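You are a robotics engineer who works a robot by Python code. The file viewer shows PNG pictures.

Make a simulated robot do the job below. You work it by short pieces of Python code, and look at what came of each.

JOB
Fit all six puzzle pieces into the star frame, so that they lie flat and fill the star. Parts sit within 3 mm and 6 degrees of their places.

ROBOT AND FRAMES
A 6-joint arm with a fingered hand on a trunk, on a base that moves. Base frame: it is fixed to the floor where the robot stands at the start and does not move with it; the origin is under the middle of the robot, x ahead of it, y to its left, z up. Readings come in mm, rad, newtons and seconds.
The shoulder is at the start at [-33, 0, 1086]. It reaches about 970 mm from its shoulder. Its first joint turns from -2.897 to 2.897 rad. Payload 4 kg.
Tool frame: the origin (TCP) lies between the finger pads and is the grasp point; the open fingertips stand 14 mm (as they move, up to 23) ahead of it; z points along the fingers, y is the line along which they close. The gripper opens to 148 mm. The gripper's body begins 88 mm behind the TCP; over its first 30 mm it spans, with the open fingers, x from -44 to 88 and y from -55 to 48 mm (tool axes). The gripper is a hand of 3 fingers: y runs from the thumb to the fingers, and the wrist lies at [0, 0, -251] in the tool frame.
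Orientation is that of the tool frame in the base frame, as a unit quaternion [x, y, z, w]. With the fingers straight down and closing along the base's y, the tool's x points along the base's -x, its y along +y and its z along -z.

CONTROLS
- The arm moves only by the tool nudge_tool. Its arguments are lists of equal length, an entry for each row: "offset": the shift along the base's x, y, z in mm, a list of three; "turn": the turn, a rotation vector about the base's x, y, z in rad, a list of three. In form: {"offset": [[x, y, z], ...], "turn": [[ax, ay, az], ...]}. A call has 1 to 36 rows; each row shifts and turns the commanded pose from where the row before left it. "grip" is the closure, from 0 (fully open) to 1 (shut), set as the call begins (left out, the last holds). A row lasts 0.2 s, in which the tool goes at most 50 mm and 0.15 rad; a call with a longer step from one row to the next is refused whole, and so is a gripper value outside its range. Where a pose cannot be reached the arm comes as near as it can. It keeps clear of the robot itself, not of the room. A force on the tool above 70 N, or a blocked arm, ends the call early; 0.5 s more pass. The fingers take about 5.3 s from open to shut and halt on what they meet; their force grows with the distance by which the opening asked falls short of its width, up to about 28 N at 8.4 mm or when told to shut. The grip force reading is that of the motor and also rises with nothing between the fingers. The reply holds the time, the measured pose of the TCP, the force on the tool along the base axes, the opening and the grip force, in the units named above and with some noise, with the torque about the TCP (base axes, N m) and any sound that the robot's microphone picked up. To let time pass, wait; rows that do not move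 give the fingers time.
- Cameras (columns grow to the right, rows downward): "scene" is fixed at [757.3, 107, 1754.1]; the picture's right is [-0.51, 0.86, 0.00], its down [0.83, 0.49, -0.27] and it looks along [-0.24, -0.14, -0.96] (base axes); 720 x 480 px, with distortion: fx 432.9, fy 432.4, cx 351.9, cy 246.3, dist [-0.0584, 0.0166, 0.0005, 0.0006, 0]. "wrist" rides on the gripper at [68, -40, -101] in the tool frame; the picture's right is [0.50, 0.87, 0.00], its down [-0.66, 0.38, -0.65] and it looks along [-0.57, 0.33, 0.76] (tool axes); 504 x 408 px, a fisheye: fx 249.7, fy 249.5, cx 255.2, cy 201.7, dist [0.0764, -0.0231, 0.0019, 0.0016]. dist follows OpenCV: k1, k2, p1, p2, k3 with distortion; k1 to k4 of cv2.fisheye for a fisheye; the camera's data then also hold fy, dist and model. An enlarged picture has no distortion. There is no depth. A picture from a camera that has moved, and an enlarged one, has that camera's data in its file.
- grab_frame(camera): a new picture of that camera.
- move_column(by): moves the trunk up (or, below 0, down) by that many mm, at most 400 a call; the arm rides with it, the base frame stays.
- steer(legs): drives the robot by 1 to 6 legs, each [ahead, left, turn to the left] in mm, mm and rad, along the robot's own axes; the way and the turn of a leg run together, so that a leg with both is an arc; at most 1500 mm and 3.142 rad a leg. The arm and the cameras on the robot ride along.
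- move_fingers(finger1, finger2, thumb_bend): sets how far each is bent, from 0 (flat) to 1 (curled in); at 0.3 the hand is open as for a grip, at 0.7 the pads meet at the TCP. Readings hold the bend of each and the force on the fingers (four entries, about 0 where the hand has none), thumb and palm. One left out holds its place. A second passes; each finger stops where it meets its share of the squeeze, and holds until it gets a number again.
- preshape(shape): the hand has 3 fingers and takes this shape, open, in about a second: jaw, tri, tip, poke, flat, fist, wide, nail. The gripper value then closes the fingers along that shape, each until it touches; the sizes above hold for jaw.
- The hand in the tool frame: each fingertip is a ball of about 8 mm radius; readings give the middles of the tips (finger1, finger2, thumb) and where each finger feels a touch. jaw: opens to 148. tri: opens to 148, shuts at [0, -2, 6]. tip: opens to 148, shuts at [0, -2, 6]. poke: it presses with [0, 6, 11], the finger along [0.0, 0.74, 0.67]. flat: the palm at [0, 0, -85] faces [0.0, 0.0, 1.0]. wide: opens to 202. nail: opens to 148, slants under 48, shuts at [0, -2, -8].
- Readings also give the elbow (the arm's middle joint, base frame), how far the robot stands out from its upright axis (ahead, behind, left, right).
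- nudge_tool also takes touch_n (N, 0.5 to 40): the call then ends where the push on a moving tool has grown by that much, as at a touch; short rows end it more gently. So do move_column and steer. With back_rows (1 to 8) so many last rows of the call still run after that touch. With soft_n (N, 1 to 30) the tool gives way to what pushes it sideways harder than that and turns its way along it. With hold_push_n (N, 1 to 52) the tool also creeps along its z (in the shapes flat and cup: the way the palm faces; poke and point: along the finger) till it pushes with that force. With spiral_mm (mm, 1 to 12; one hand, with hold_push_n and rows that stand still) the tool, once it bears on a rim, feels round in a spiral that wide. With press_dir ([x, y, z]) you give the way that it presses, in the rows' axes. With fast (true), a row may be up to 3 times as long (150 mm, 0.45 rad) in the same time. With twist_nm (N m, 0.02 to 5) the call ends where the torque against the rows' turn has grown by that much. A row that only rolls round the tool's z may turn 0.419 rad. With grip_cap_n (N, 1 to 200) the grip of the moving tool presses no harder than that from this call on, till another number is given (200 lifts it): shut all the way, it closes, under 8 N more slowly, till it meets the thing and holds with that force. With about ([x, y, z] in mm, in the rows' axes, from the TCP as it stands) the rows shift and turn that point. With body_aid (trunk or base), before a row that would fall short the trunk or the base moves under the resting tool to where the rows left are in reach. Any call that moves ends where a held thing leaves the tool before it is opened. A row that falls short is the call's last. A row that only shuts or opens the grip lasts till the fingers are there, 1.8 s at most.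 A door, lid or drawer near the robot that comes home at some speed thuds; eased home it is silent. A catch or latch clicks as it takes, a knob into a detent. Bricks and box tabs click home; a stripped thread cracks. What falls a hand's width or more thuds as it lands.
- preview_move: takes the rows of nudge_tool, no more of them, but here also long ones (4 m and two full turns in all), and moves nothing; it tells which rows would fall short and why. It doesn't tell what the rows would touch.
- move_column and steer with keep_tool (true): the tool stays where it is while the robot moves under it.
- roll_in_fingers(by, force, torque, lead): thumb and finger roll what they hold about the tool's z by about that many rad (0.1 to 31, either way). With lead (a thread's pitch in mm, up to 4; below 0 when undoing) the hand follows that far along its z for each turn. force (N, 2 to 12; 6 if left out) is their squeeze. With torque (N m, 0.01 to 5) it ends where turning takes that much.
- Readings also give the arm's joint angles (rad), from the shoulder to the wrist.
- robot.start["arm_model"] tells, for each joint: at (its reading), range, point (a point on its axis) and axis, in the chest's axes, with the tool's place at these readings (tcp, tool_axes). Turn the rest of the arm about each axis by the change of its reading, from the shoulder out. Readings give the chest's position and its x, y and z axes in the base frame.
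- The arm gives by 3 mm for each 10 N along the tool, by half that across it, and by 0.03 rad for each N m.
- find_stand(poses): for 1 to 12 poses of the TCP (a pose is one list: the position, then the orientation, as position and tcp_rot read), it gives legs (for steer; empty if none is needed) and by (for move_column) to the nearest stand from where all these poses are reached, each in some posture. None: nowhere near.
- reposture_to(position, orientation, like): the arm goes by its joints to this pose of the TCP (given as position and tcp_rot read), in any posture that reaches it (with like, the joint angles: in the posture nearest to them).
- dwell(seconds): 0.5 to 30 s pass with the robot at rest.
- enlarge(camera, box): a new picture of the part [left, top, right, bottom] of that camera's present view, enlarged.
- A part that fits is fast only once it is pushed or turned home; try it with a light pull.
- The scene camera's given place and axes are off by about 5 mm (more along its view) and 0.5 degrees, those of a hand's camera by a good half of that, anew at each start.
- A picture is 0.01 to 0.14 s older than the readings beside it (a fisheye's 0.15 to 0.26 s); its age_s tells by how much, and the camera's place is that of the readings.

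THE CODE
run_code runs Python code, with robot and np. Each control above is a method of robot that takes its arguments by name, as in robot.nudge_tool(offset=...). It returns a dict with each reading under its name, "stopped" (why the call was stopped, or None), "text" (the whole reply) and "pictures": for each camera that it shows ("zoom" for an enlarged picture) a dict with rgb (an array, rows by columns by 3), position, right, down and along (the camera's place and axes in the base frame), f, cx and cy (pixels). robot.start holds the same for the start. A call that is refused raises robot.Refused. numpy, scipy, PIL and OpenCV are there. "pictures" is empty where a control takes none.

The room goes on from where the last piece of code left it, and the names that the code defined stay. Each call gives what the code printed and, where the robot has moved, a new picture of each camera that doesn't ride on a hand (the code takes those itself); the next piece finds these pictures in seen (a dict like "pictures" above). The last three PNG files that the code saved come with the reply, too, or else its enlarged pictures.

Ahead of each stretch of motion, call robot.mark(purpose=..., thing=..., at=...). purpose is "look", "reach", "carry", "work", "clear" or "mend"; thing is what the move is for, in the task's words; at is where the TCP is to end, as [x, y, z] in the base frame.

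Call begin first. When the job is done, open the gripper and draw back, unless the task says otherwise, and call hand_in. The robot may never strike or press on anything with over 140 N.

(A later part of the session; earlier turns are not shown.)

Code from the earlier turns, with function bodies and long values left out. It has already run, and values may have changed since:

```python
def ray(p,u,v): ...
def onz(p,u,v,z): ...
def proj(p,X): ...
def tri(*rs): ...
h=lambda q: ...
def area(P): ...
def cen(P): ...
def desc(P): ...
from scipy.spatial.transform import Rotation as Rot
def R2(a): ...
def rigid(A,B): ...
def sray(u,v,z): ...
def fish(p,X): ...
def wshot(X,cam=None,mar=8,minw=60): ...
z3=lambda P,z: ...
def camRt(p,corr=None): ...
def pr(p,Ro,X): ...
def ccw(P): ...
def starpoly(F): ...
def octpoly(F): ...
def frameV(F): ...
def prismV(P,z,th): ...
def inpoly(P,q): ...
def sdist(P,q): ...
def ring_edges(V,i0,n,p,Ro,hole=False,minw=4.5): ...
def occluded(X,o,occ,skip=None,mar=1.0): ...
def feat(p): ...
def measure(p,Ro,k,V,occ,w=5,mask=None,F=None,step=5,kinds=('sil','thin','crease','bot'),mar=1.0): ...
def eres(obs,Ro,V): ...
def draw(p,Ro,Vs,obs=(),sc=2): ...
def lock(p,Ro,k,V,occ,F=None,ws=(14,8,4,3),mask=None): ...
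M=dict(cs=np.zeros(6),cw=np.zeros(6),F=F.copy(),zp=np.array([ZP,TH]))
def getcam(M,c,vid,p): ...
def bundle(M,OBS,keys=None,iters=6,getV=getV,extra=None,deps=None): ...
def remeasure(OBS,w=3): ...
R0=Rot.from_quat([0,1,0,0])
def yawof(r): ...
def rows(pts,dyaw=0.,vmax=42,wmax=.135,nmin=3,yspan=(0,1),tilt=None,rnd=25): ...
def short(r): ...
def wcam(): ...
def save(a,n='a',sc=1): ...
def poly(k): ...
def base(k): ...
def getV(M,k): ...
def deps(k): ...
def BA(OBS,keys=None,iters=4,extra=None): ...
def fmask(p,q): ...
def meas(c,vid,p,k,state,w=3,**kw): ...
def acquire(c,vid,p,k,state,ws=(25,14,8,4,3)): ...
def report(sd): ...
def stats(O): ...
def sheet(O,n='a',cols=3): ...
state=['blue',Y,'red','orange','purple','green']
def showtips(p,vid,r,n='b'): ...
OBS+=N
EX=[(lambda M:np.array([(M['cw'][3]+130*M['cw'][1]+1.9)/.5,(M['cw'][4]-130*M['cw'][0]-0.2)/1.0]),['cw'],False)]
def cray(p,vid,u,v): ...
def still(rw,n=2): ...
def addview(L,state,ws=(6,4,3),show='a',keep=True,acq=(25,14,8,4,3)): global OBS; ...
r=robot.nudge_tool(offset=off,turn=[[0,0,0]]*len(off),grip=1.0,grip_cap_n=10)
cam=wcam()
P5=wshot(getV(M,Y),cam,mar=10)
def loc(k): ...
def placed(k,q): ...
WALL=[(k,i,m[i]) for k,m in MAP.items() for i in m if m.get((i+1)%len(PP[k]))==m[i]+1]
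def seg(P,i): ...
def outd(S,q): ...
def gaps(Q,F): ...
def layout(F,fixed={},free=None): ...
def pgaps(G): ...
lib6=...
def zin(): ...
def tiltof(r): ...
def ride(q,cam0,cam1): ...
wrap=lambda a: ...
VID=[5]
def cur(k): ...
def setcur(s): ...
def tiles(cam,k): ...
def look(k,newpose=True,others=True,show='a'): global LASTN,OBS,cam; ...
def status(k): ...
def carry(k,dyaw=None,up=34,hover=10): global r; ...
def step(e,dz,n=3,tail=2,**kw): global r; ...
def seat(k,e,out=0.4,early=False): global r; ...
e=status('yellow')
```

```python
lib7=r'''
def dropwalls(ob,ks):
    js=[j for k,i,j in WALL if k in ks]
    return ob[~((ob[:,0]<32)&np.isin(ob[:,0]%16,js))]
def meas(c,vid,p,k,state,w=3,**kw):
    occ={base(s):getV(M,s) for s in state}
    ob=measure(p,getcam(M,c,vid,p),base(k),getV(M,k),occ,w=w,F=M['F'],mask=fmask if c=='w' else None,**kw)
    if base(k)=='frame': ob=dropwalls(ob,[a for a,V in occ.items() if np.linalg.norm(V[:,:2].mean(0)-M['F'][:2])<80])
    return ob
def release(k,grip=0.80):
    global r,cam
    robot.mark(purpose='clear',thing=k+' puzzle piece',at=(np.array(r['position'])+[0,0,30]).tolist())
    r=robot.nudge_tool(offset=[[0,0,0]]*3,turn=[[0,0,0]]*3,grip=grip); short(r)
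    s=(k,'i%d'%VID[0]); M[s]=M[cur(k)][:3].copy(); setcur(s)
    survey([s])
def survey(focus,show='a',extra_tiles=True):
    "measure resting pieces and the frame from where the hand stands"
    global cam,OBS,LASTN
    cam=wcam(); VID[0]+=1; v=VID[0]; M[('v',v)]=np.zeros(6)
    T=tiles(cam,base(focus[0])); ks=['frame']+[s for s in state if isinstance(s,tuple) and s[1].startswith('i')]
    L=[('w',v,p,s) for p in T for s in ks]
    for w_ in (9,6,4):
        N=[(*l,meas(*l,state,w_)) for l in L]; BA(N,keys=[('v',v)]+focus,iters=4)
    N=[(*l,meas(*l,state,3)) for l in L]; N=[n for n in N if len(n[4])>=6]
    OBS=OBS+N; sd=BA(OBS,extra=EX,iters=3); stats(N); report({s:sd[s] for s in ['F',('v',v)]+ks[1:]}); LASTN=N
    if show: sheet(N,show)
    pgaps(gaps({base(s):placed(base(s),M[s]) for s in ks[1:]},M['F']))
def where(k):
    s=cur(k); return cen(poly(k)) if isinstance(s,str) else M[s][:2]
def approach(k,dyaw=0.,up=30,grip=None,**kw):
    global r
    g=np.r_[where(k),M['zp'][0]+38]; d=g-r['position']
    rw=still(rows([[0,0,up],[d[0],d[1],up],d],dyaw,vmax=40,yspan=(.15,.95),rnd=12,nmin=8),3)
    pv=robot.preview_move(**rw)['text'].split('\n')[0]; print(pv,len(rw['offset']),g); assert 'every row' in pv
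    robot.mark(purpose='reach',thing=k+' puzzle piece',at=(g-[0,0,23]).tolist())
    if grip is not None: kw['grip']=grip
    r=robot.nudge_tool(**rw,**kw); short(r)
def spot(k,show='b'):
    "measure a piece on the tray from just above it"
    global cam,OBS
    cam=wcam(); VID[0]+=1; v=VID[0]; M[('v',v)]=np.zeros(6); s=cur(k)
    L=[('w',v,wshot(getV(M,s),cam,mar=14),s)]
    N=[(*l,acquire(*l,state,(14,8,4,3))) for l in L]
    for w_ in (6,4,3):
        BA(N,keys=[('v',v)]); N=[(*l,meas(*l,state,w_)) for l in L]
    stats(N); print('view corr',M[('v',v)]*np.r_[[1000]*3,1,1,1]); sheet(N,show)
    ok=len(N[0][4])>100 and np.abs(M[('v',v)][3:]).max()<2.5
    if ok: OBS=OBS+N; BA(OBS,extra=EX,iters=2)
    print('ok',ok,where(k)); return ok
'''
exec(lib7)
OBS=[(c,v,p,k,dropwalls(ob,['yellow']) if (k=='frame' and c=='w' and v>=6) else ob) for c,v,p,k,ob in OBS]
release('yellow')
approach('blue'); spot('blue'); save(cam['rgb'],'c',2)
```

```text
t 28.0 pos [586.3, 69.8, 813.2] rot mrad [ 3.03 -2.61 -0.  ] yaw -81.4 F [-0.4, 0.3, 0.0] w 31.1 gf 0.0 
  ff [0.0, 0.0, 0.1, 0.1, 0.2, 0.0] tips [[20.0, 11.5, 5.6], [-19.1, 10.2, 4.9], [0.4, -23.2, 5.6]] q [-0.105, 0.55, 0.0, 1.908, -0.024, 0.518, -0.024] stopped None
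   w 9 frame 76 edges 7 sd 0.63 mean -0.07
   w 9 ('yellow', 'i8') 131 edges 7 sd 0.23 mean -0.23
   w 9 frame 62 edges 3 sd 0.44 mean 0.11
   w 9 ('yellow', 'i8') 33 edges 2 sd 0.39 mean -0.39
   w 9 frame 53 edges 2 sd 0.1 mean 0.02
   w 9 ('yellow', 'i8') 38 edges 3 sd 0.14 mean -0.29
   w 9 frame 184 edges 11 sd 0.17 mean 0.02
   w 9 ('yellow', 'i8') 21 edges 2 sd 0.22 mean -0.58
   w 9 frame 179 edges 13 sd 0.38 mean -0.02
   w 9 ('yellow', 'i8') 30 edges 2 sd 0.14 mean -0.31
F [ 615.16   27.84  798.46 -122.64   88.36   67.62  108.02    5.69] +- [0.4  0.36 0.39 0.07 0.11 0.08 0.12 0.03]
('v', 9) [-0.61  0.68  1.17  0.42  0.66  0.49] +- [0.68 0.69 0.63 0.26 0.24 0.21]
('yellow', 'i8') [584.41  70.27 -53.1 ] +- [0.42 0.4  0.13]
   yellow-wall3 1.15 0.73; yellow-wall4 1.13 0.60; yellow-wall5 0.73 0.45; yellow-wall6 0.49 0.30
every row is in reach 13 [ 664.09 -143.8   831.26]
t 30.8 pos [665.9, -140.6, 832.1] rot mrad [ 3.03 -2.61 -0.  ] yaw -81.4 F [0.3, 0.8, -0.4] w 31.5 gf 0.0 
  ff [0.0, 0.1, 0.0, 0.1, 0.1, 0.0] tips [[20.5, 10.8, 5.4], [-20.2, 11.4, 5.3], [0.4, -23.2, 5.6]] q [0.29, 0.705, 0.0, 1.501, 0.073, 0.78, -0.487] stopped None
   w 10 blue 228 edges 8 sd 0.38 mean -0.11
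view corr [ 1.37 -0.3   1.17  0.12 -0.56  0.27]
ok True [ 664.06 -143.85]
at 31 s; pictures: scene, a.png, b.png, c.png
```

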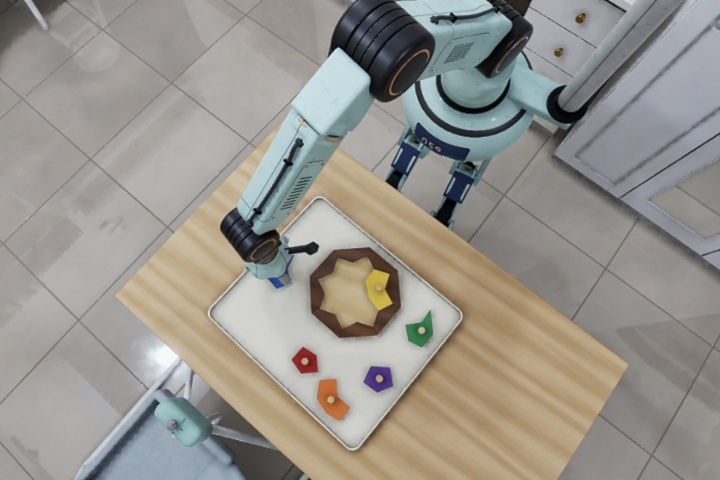

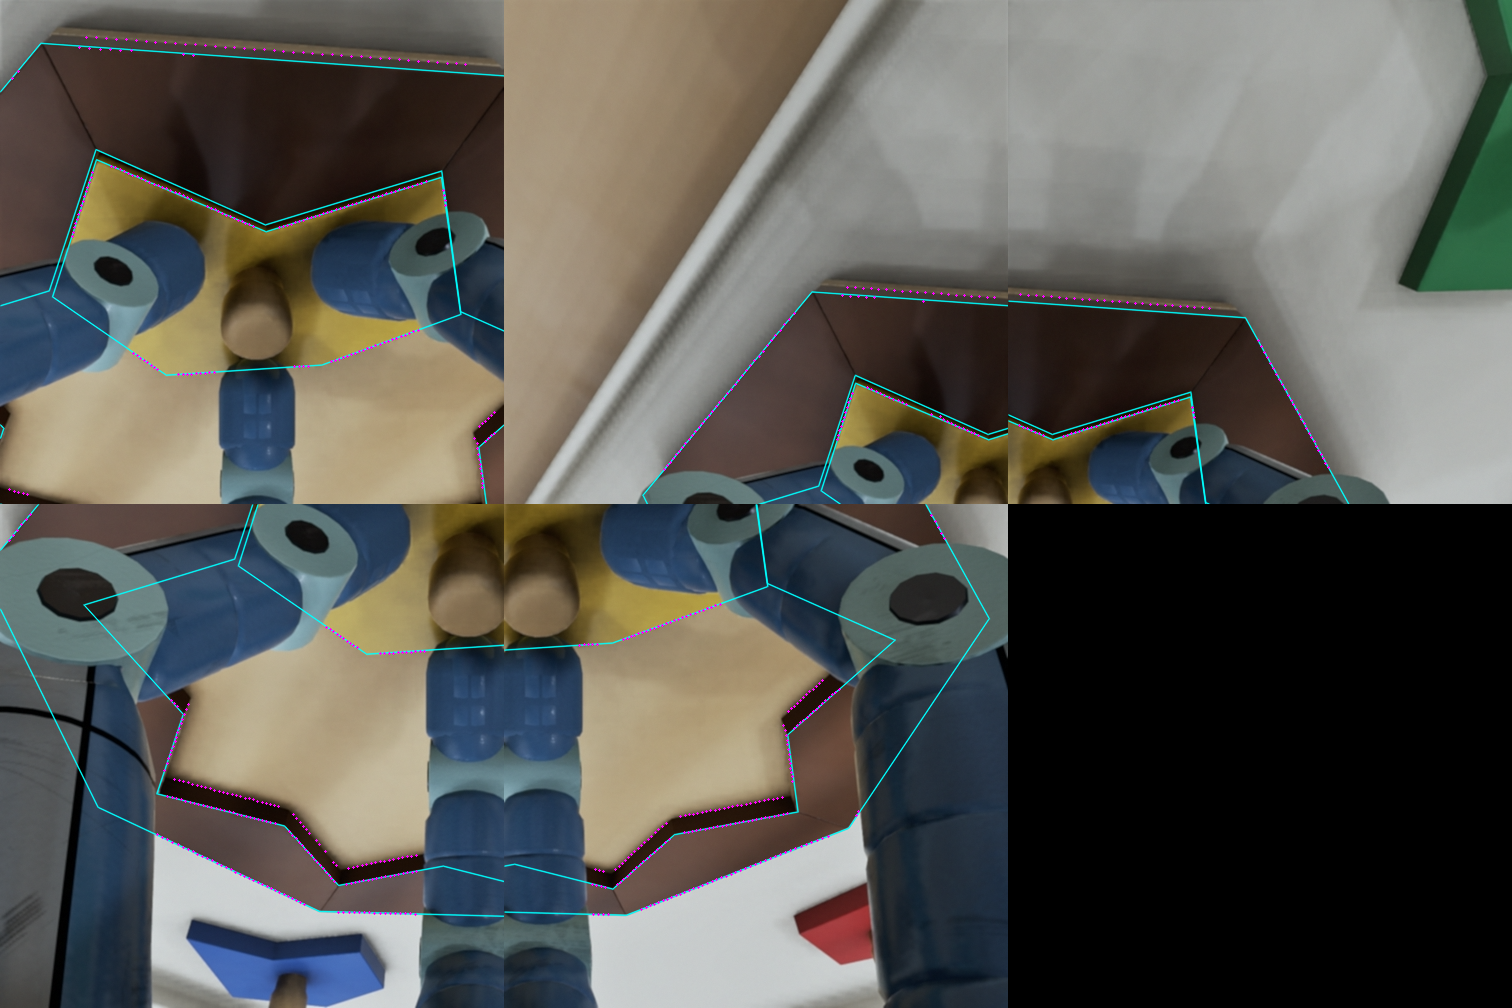

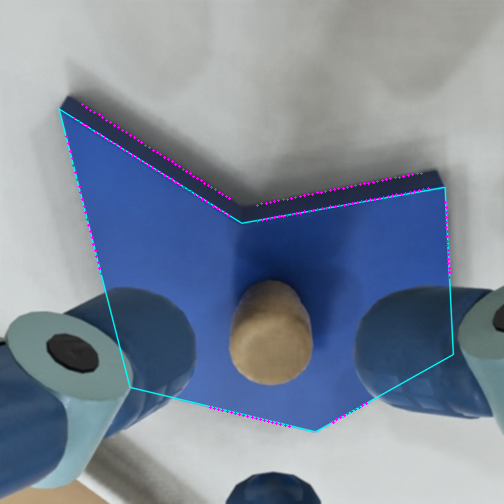

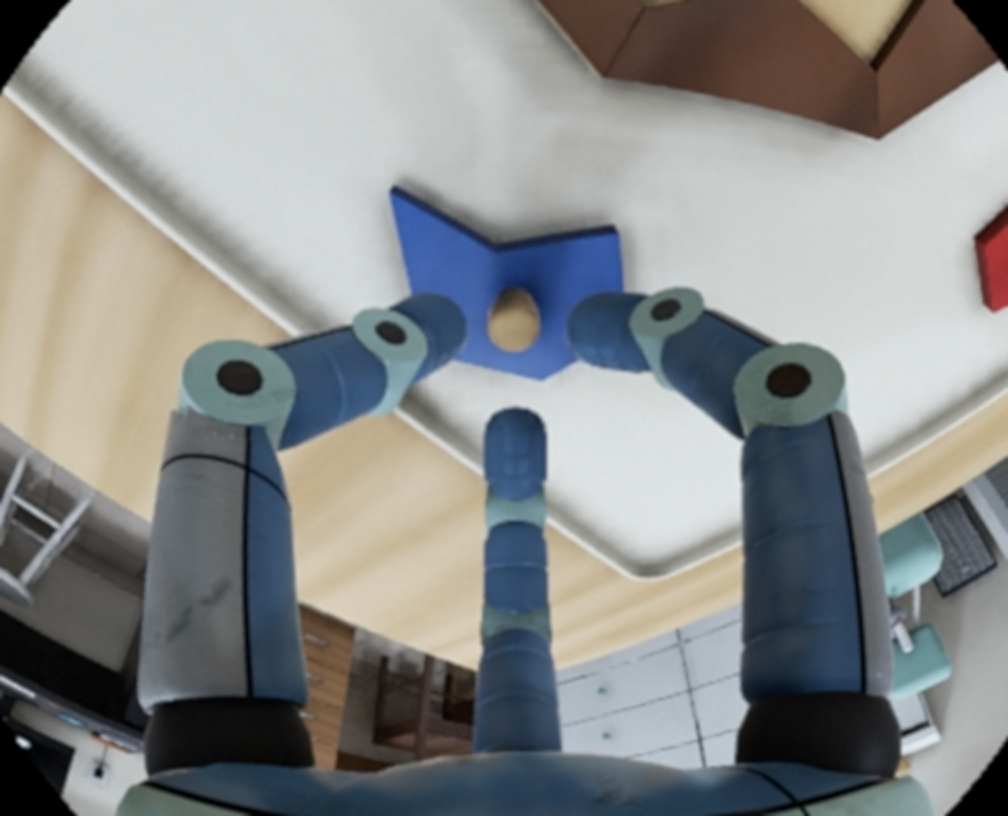

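```python
lib8=r'''
_R,_o=getcam(M,'w',5,P5); KCAM=_R.T@(M[('yellow','h5')][[0,1,3]]-_o)
def scenecheck(show='c',keep=True):
    global OBS
    p=robot.enlarge(camera='scene',box=[355-78,292-52,355+78,292+52])['pictures']['zoom']
    ks=['frame']+[s for s in state if isinstance(s,tuple) and s[1].startswith('i')]
    N=[('s',None,p,s,meas('s',None,p,s,state,3)) for s in ks]; stats(N)
    if show: save(draw(p,getcam(M,'s',None,p),{base(s):getV(M,s) for s in ks}),show)
    return p
def grasp(k):
    global r,cam
    R,o=getcam(M,'w',VID[0],cam); now=R@KCAM+o; d=np.r_[where(k),M['zp'][0]+1.0]-now
    print('to go',d,'by tcp',where(k)-np.array(r['position'][:2])); assert np.linalg.norm(d[:2])<8
    rw=still(rows([[d[0],d[1],-8],d],vmax=9,nmin=5,rnd=5),1)
    r=robot.nudge_tool(**rw); short(r)
    assert r['stopped'] is None and max(r['finger forces'])<1.5
    r=robot.nudge_tool(offset=[[0,0,0]]*5,turn=[[0,0,0]]*5,grip=1.0,grip_cap_n=10); short(r)
    cam=wcam(); VID[0]+=1; v=VID[0]; M[('v',v)]=np.zeros(6); s=cur(k)
    R,o=getcam(M,'w',v,cam); now=R@KCAM+o
    Hh=(k,'h%d'%v); M[Hh]=np.r_[now[:2],0 if isinstance(s,str) else M[s][2],now[2],0,0]; setcur(Hh)
    L=[('w',v,wshot(getV(M,Hh),cam,mar=14),Hh)]
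    N=[(*l,acquire(*l,state,(14,8,4,3))) for l in L]
    for w_ in (6,4,3,3):
        sd=BA(N,keys=[Hh],extra=[(lambda M:np.r_[M[Hh][4:]/.02,(M[Hh][3]-now[2])/1.0],[Hh],False)]); N=[(*l,meas(*l,state,w_)) for l in L]
    stats(N); report(sd); print('expected',now); sheet(N,'b')
'''
exec(lib8)
scenecheck()
grasp('blue')
```

```text
s None frame 310 edges 16 sd 0.19 mean 0.04
   s None ('yellow', 'i8') 85 edges 6 sd 0.33 mean -0.0
to go [  0.05  -0.31 -24.35] by tcp [-1.84 -3.25]
t 32.1 pos [664.6, -142.5, 808.7] rot mrad [ 3.03 -2.61 -0.  ] yaw -81.4 F [-0.5, -0.1, -1.0] w 31.5 gf 0.0 
  ff [0.0, 0.1, 0.0, 0.1, 0.0, 0.0] tips [[20.5, 10.8, 5.4], [-20.2, 11.4, 5.3], [0.4, -23.2, 5.6]] q [0.288, 0.747, 0.0, 1.503, 0.077, 0.738, -0.492] stopped None
t 34.3 pos [664.7, -142.5, 809.1] rot mrad [ 3.03 -2.61 -0.  ] yaw -81.4 F [0.2, 0.9, 0.1] w 12.7 gf 10.2 
  ff [8.4, 8.3, 0.0, 0.0, 7.7, 0.0] tips [[10.9, 5.4, 5.2], [-10.9, 6.4, 5.1], [0.0, -13.6, 4.6]] q [0.288, 0.745, 0.0, 1.503, 0.077, 0.738, -0.492] stopped None
   w 11 ('blue', 'h11') 205 edges 8 sd 0.24 mean -0.02
('blue', 'h11') [ 663.19 -143.71   -0.19  794.     -0.44   -0.93] +- [0.06 0.07 0.1  0.11 0.21 0.21]
expected [ 662.95 -143.88  794.55]
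at 34 s; pictures: scene, c.png, b.png
```

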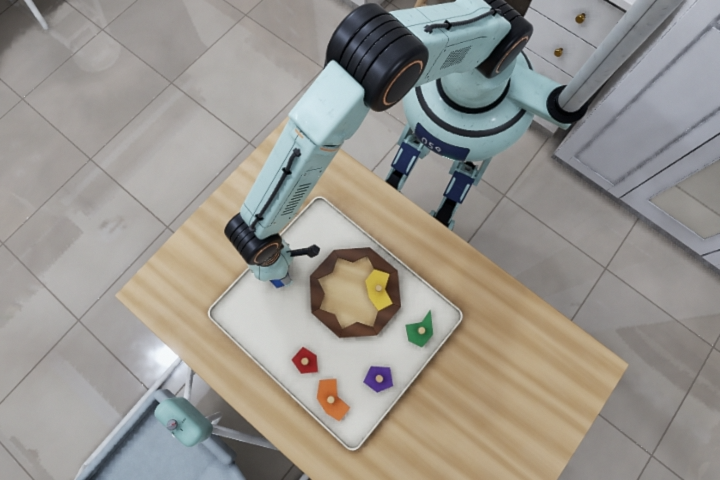

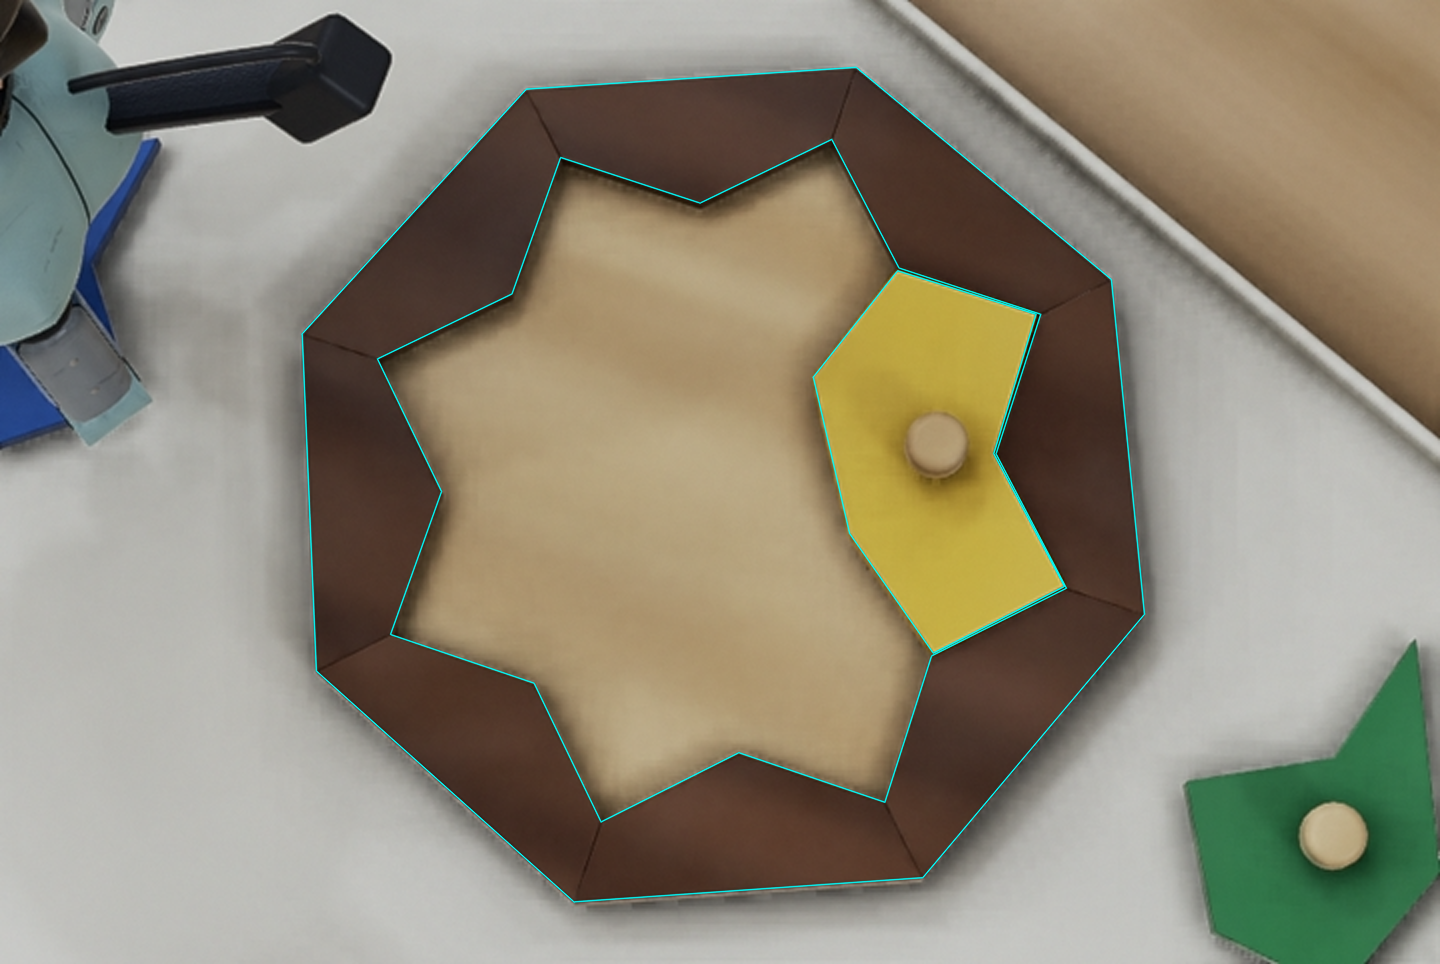

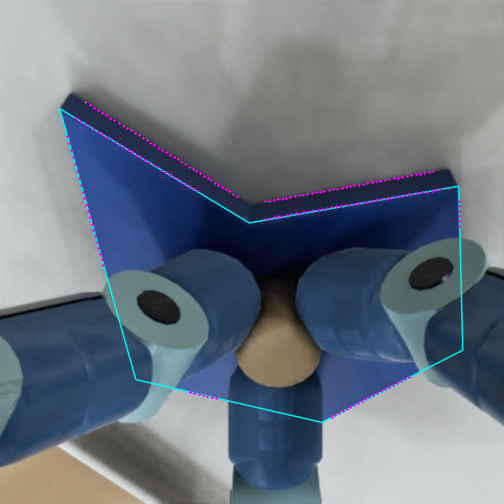

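```python
carry('blue',up=36,hover=12)
look('blue'); e=status('blue')
```

```text
every row is in reach 24 [567.22   6.8  827.15]
t 39.2 pos [568.8, 6.7, 825.3] rot mrad [-0.28  1.98  0.  ] yaw 16.21 F [-0.8, -0.2, 0.4] w 12.6 gf 9.9 
  ff [9.0, 8.1, 0.0, 0.0, 7.6, 0.1] tips [[10.9, 5.4, 5.2], [-10.9, 6.4, 5.1], [0.5, -12.5, 4.2]] q [0.028, 0.492, 0.0, 1.981, 0.005, 0.511, -1.887] stopped None
   w 12 ('blue', 'h12') 219 edges 8 sd 0.08 mean 0.01
   w 12 frame 41 edges 2 sd 0.14 mean -0.2
   w 12 ('yellow', 'i8') 16 edges 2 sd 0.15 mean -0.07
   w 12 frame 120 edges 7 sd 0.23 mean -0.01
   w 12 frame 53 edges 2 sd 0.07 mean -0.01
   w 12 frame 164 edges 13 sd 0.11 mean 0.01
   w 12 frame 44 edges 3 sd 0.09 mean 0.25
   w 12 ('yellow', 'i8') 51 edges 3 sd 0.23 mean -0.41
cw [-1.66  1.45 -0.22 -2.   -1.13  4.8 ] +- [0.47 0.83 0.89 0.28 0.33 0.42]
F [ 614.99   27.75  798.47 -122.64   88.39   67.64  108.06    5.66] +- [0.29 0.27 0.39 0.06 0.1  0.07 0.11 0.03]
zp [793.28   7.32] +- [0.38 0.03]
('v', 12) [ 0.24 -0.35 -2.03 -0.16 -0.06  0.26] +- [0.65 0.72 0.62 0.35 0.29 0.26]
('blue', 'h12') [565.35   6.4   98.3  811.77   0.12  -0.27] +- [0.32 0.3  0.14 0.43 0.24 0.25]
('yellow', 'i8') [584.23  70.35 -53.05] +- [0.31 0.3  0.12]
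   blue-wall0 -1.14 -1.74; blue-wall1 -0.04 -0.38; blue-wall2 -2.02 -2.48; blue-yellow 0.56 0.76
target [568.51   5.44  97.56] nominal [568.54   5.34  97.49] to go [ 3.13 -0.98 -0.74] height over seat [11.79 11.54 11.57 11.47 11.62 11.77]
at 39 s; pictures: scene, a.png
```

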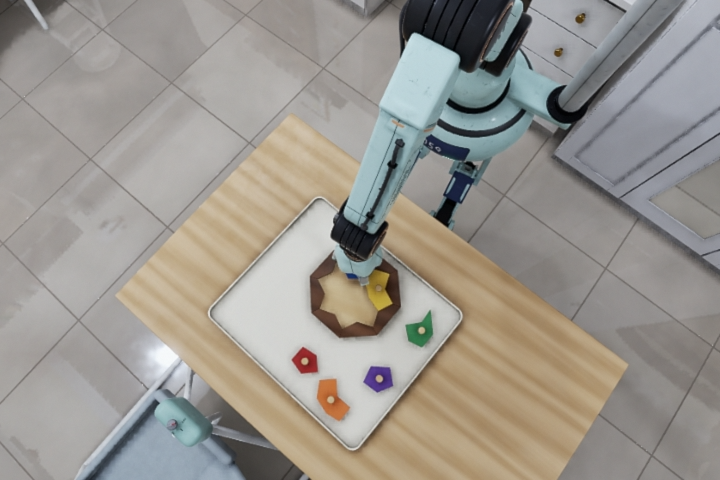

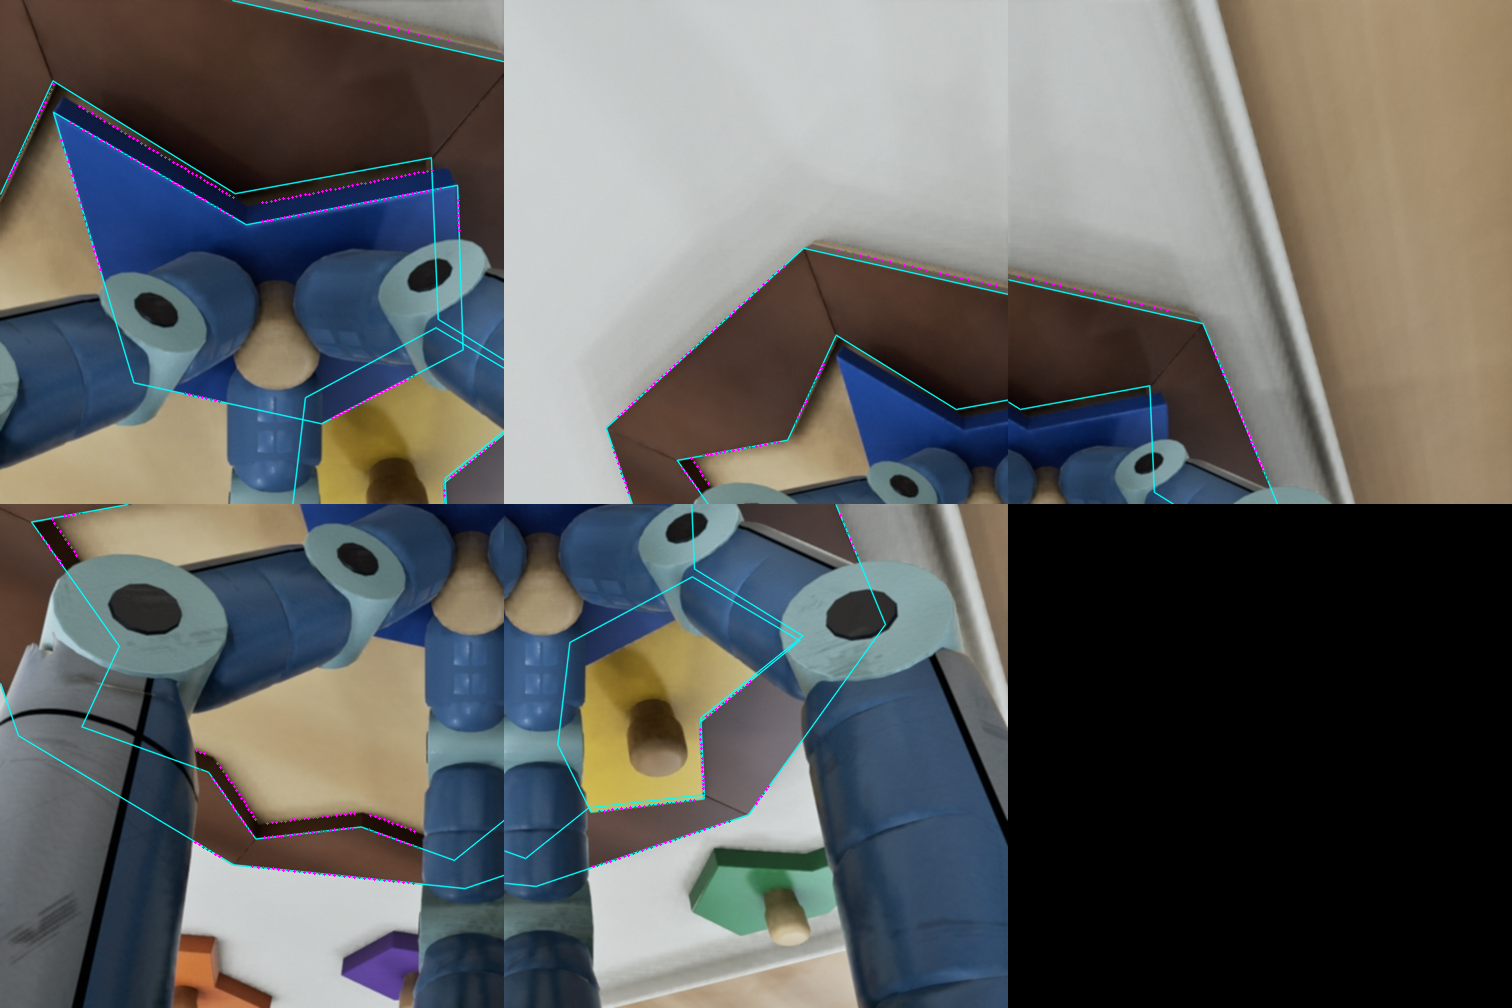

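```python
def carry(k,up=36,hover=12):
    global r
    fx={base(s):M[s] for s in state if isinstance(s,tuple) and s[1].startswith('i')}
    t=layout(M['F'],fx)[k]; q=M[cur(k)]; dy=wrap(t[2]-q[2]); p=np.array(r['position'])
    d=np.r_[t[:2]-q[:2],zin()+hover-q[3]]; goal=p+d
    rw=still(rows([[0,0,up],[d[0],d[1],up],d],dy,vmax=36,wmax=.145,yspan=(.1,.93),rnd=14,nmin=10),3)
    if len(rw['offset'])>36: rw={a:b[:-3] for a,b in rw.items()}
    pv=robot.preview_move(**rw)['text'].split('\n')[0]; print(pv,len(rw['offset']),goal); assert 'every row' in pv
    robot.mark(purpose='carry',thing=k+' puzzle piece',at=(goal-[0,0,hover]).tolist())
    r=robot.nudge_tool(**rw); short(r)
step(e+[.2,-.1,0],-3.0)
look('blue'); e=status('blue')
```

```text
t 40.3 pos [571.4, 6.6, 822.8] rot mrad [-0.83  5.95  0.  ] yaw 15.87 F [-0.2, -0.4, 0.6] w 12.6 gf 9.9 
  ff [9.0, 8.0, 0.0, 0.1, 7.7, 0.1] tips [[10.9, 5.4, 5.2], [-10.9, 6.4, 5.1], [0.5, -12.5, 4.2]] q [0.03, 0.504, 0.0, 1.97, 0.005, 0.51, -1.881] stopped None
  asked [ 3.33 -1.08 -3.  ] moved [ 2.6 -0.1 -2.5]
   w 13 ('blue', 'h13') 219 edges 8 sd 0.08 mean 0.01
   w 13 frame 41 edges 2 sd 0.1 mean -0.23
   w 13 ('yellow', 'i8') 9 edges 1 sd 0.08 mean -0.08
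   w 13 frame 116 edges 7 sd 0.22 mean -0.01
   w 13 frame 54 edges 2 sd 0.07 mean -0.05
   w 13 frame 170 edges 13 sd 0.13 mean 0.04
   w 13 frame 45 edges 3 sd 0.09 mean 0.25
   w 13 ('yellow', 'i8') 58 edges 4 sd 0.2 mean -0.31
cw [-1.7   1.21  0.02 -1.82 -1.18  4.79] +- [0.44 0.8  0.86 0.25 0.32 0.4 ]
F [ 615.07   27.9   798.47 -122.65   88.36   67.63  108.04    5.65] +- [0.26 0.24 0.39 0.06 0.09 0.07 0.1  0.03]
zp [793.28   7.34] +- [0.38 0.03]
('v', 13) [-0.35  0.12 -0.13  0.27 -0.51 -0.23] +- [0.62 0.7  0.58 0.29 0.25 0.22]
('blue', 'h13') [568.14   5.42  97.78 808.38   0.09  -0.26] +- [0.28 0.27 0.14 0.43 0.24 0.25]
('yellow', 'i8') [584.37  70.57 -53.03] +- [0.28 0.27 0.12]
   blue-wall0 0.82 0.55; blue-wall1 0.45 0.42; blue-wall2 0.70 0.59; blue-yellow 1.55 1.41
target [568.58   5.61  97.57] nominal [568.61   5.49  97.5 ] to go [ 0.41  0.18 -0.21] height over seat [8.36 8.14 8.16 8.05 8.18 8.32]
at 40 s; pictures: scene, a.png
```

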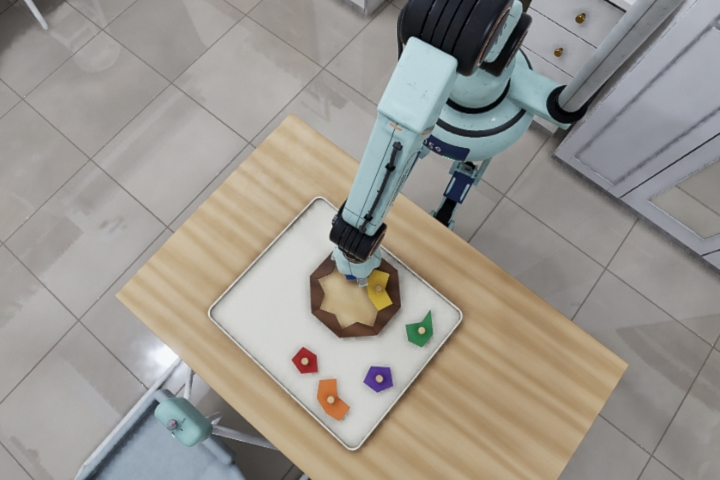

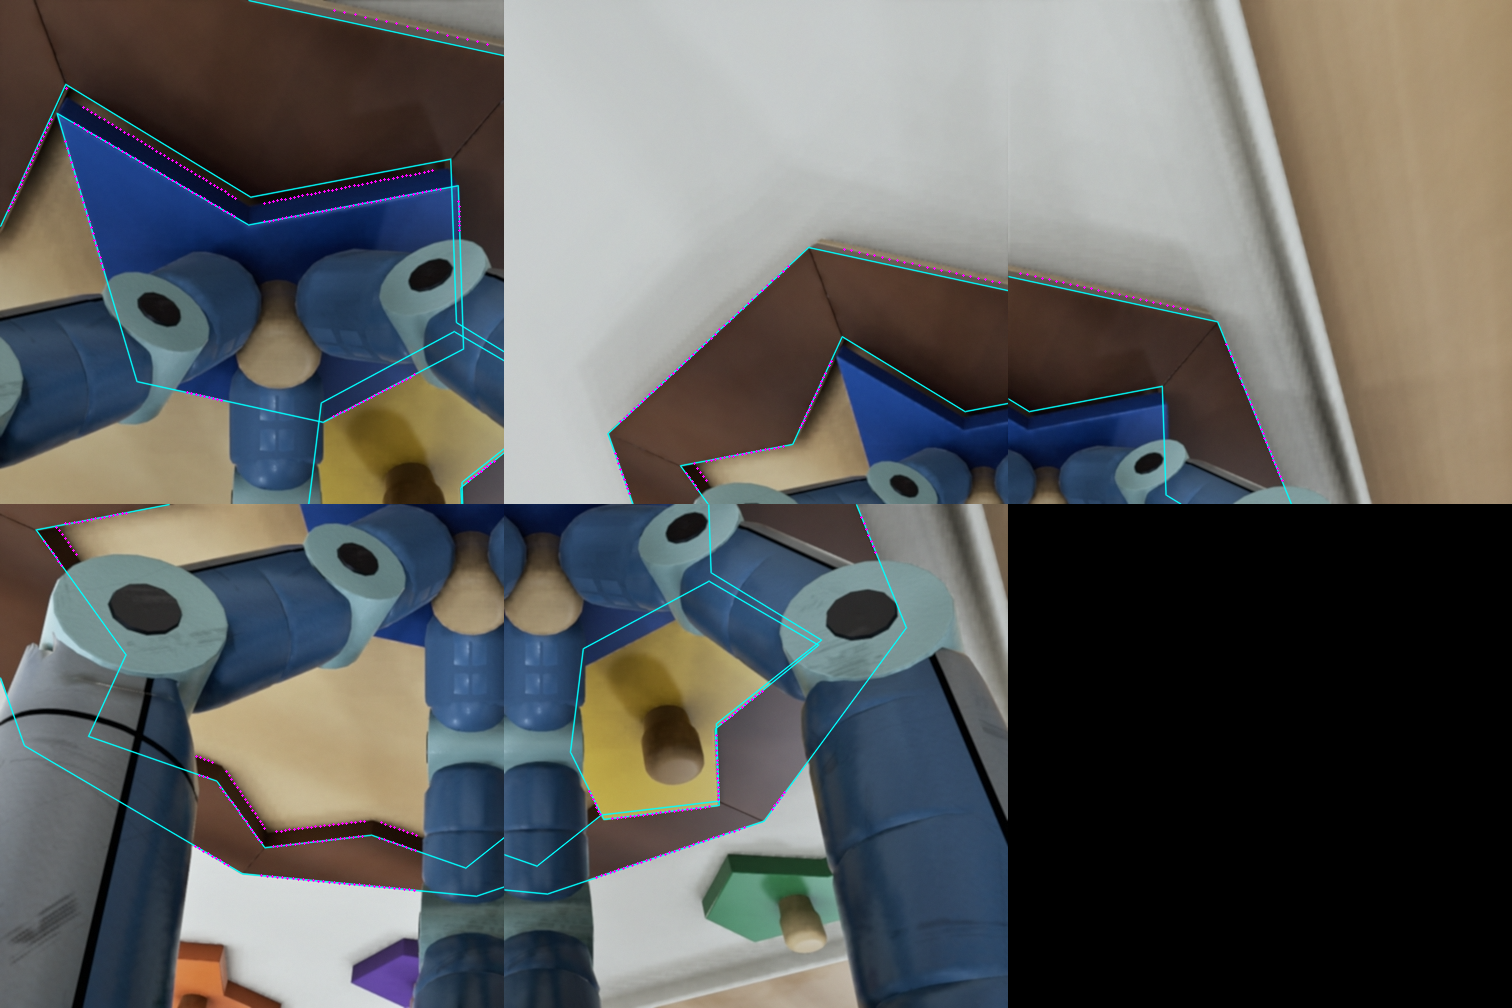

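```python
def seat(k,e,out=0.4):
    global r
    V=getV(M,cur(k)); hgt=V[len(V)//2:,2].mean()-(M['F'][2]-M['F'][7])
    u=M[cur(k)][:2]-M['F'][:2]; u=out*u/np.linalg.norm(u)
    dz=-(hgt-1.0-1.2)/4
    off=[[e[0]*.7,e[1]*.7,-.4],[e[0]*.3,e[1]*.3,-.8],[0,0,dz],[0,0,dz]]+[[u[0]/2,u[1]/2,dz]]*2+[[0,0,-.5]]*7
    tn=[[0,0,e[2]*.7],[0,0,e[2]*.3]]+[[0,0,0]]*11
    p=np.array(r['position']); r=robot.nudge_tool(offset=off,turn=tn,touch_n=2.5); short(r); print('  asked',e[:2]+u,-hgt,'moved',r['position']-p)
seat('blue',e*[.7,.7,1])
look('blue'); e=status('blue')
```

```text
t 42.7 pos [570.8, 5.6, 813.2] rot mrad [-2.52  3.7   0.  ] yaw 15.4 F [0.4, 1.3, 1.0] w 12.6 gf 10.4 
  ff [9.2, 8.2, 0.0, 0.1, 7.9, 0.0] tips [[10.9, 5.4, 5.2], [-10.9, 6.4, 5.1], [0.5, -12.5, 4.2]] q [0.03, 0.522, 0.0, 1.969, 0.005, 0.492, -1.873] stopped stopped in row 10: the force on the tool changed by as much as was asked; the commanded pose now lies on the row's line, as far along as the tool got
  asked [-0.07 -0.04] -8.202456888623942 moved [-0.6 -1.  -9.6]
   w 14 ('blue', 'h14') 134 edges 6 sd 0.52 mean -0.09
   w 14 frame 43 edges 3 sd 0.37 mean -0.21
   w 14 ('yellow', 'i8') 24 edges 2 sd 0.24 mean 0.11
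   w 14 frame 106 edges 7 sd 0.24 mean -0.04
   w 14 frame 51 edges 2 sd 0.11 mean -0.07
   w 14 frame 177 edges 13 sd 0.14 mean 0.03
   w 14 frame 49 edges 5 sd 0.08 mean 0.19
   w 14 ('yellow', 'i8') 86 edges 5 sd 0.23 mean -0.13
cw [-1.59  1.44 -0.1  -2.   -1.22  4.79] +- [0.42 0.77 0.84 0.23 0.31 0.39]
F [ 614.91   27.78  798.48 -122.64   88.37   67.64  108.06    5.64] +- [0.24 0.22 0.39 0.06 0.09 0.07 0.1  0.03]
zp [793.29   7.35] +- [0.38 0.03]
('v', 14) [ 0.5  -0.12  0.12 -0.59  0.01  0.86] +- [0.57 0.67 0.54 0.26 0.22 0.2 ]
('blue', 'h14') [568.2    5.29  97.56 800.54   0.79   0.1 ] +- [0.27 0.25 0.14 0.43 0.26 0.27]
('yellow', 'i8') [584.24  70.52 -53.02] +- [0.26 0.25 0.11]
   blue-wall0 0.82 0.68; blue-wall1 0.61 0.73; blue-wall2 0.73 0.77; blue-yellow 1.62 1.23
target [568.42   5.49  97.58] nominal [568.45   5.37  97.53] to go [0.24 0.11 0.02] height over seat [ 0.19 -0.35  0.14  0.47  0.84  0.72]
at 43 s; pictures: scene, a.png
```

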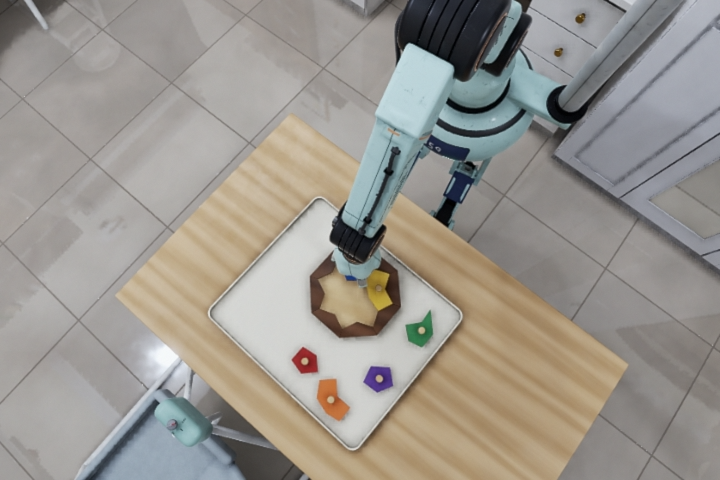

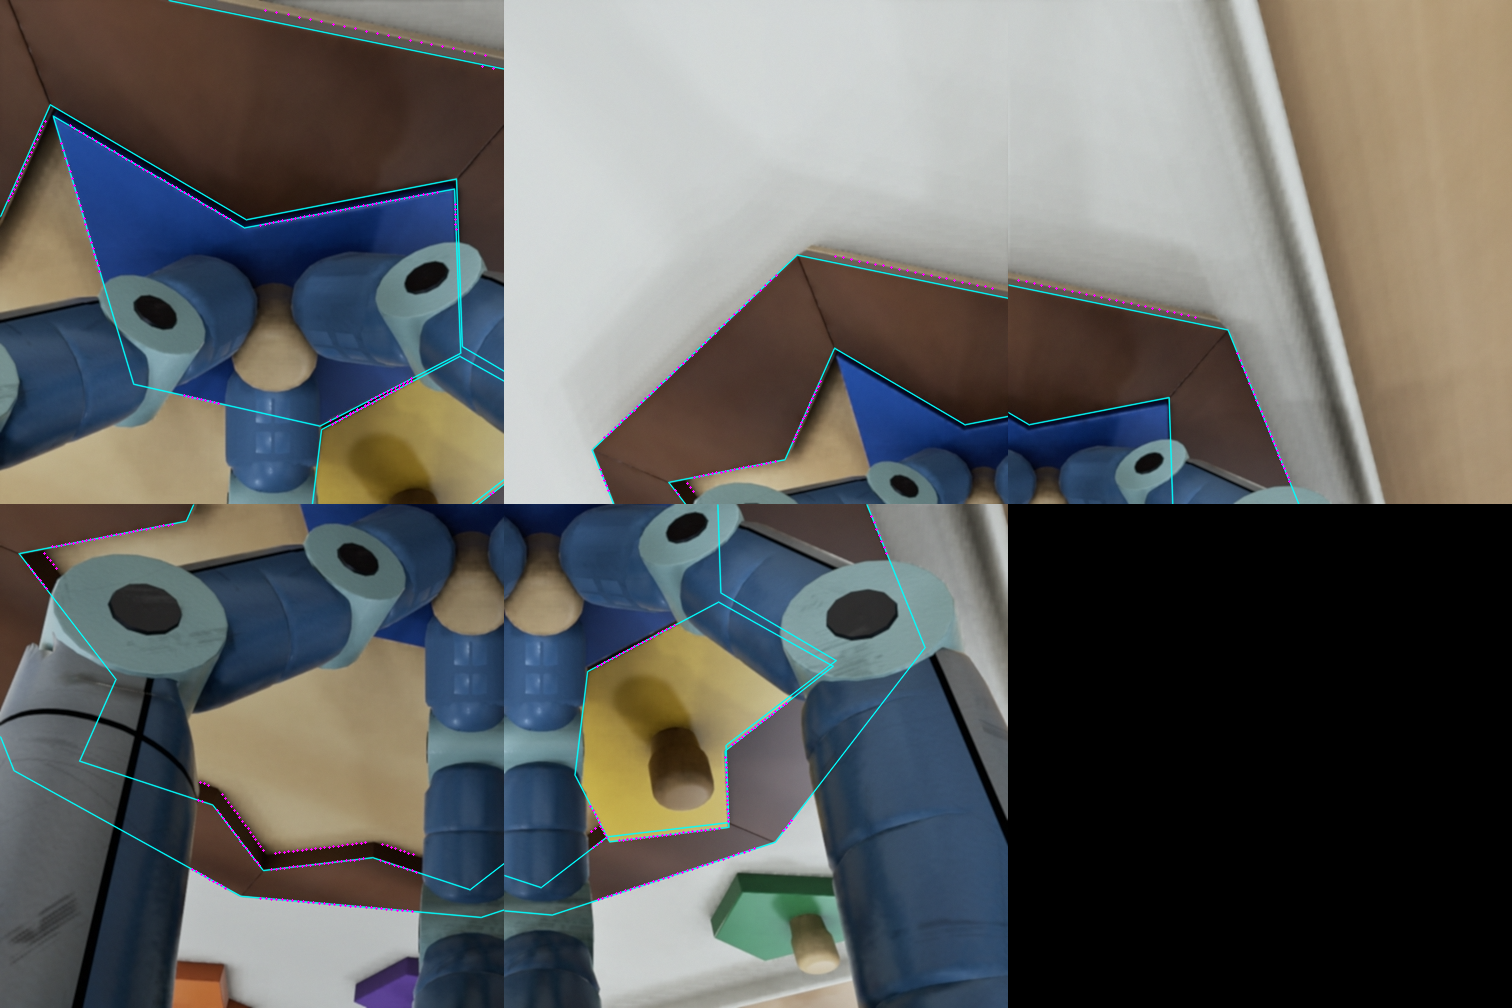

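```python
release('blue')
approach('green'); spot('green'); save(cam['rgb'],'c',2)
```

```text
t 44.1 pos [570.8, 5.6, 812.9] rot mrad [-4.5   3.43  0.  ] yaw 15.4 F [0.2, -0.3, -0.2] w 31.7 gf 0.1 
  ff [0.1, 0.0, 0.0, 0.0, 0.1, 0.1] tips [[20.1, 10.5, 6.2], [-20.0, 10.9, 4.3], [0.1, -22.9, 4.4]] q [0.03, 0.524, 0.0, 1.967, 0.005, 0.492, -1.873] stopped None
   w 15 frame 45 edges 2 sd 0.12 mean -0.17
   w 15 ('blue', 'i14') 148 edges 6 sd 0.2 mean -0.1
   w 15 ('yellow', 'i8') 33 edges 2 sd 0.19 mean -0.05
   w 15 frame 96 edges 5 sd 0.31 mean 0.02
   w 15 ('blue', 'i14') 48 edges 3 sd 0.08 mean -0.18
   w 15 frame 45 edges 2 sd 0.12 mean -0.05
   w 15 ('blue', 'i14') 30 edges 2 sd 0.19 mean -0.36
   w 15 frame 192 edges 11 sd 0.1 mean 0.02
   w 15 ('blue', 'i14') 17 edges 1 sd 0.05 mean -0.1
   w 15 frame 46 edges 5 sd 0.1 mean 0.24
   w 15 ('blue', 'i14') 29 edges 1 sd 0.14 mean -0.34
   w 15 ('yellow', 'i8') 121 edges 6 sd 0.19 mean -0.07
F [ 614.83   27.67  798.52 -122.61   88.39   67.65  108.07    5.64] +- [0.22 0.21 0.39 0.06 0.09 0.07 0.1  0.03]
('v', 15) [ 0.22 -0.31  0.32 -0.39 -0.16  0.85] +- [0.55 0.63 0.52 0.24 0.2  0.18]
('blue', 'i14') [568.09   5.46  97.4 ] +- [0.23 0.22 0.11]
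('yellow', 'i8') [584.14  70.39 -53.  ] +- [0.24 0.23 0.11]
   blue-wall0 0.64 0.62; blue-wall1 0.63 0.86; blue-wall2 0.53 0.65; yellow-wall3 1.33 0.84; yellow-wall4 0.92 0.38; yellow-wall5 0.63 0.32; yellow-wall6 0.21 -0.13; blue-yellow 1.35 0.63
every row is in reach 12 [615.48 197.04 831.29]
t 46.6 pos [615.1, 196.9, 832.6] rot mrad [-4.5   3.43  0.  ] yaw 15.29 F [0.6, 0.2, 0.6] w 31.8 gf 0.1 
  ff [0.0, 0.0, 0.0, 0.0, 0.1, 0.0] tips [[20.1, 10.5, 6.2], [-20.0, 10.9, 4.3], [0.1, -22.9, 4.4]] q [-0.342, 0.62, 0.0, 1.684, -0.086, 0.689, -1.435] stopped None
   w 16 green 248 edges 8 sd 0.31 mean -0.04
view corr [-0.09  0.06  0.58 -0.06 -0.24  0.62]
ok True [615.4  197.02]
at 47 s; pictures: scene, a.png, b.png, c.png
```

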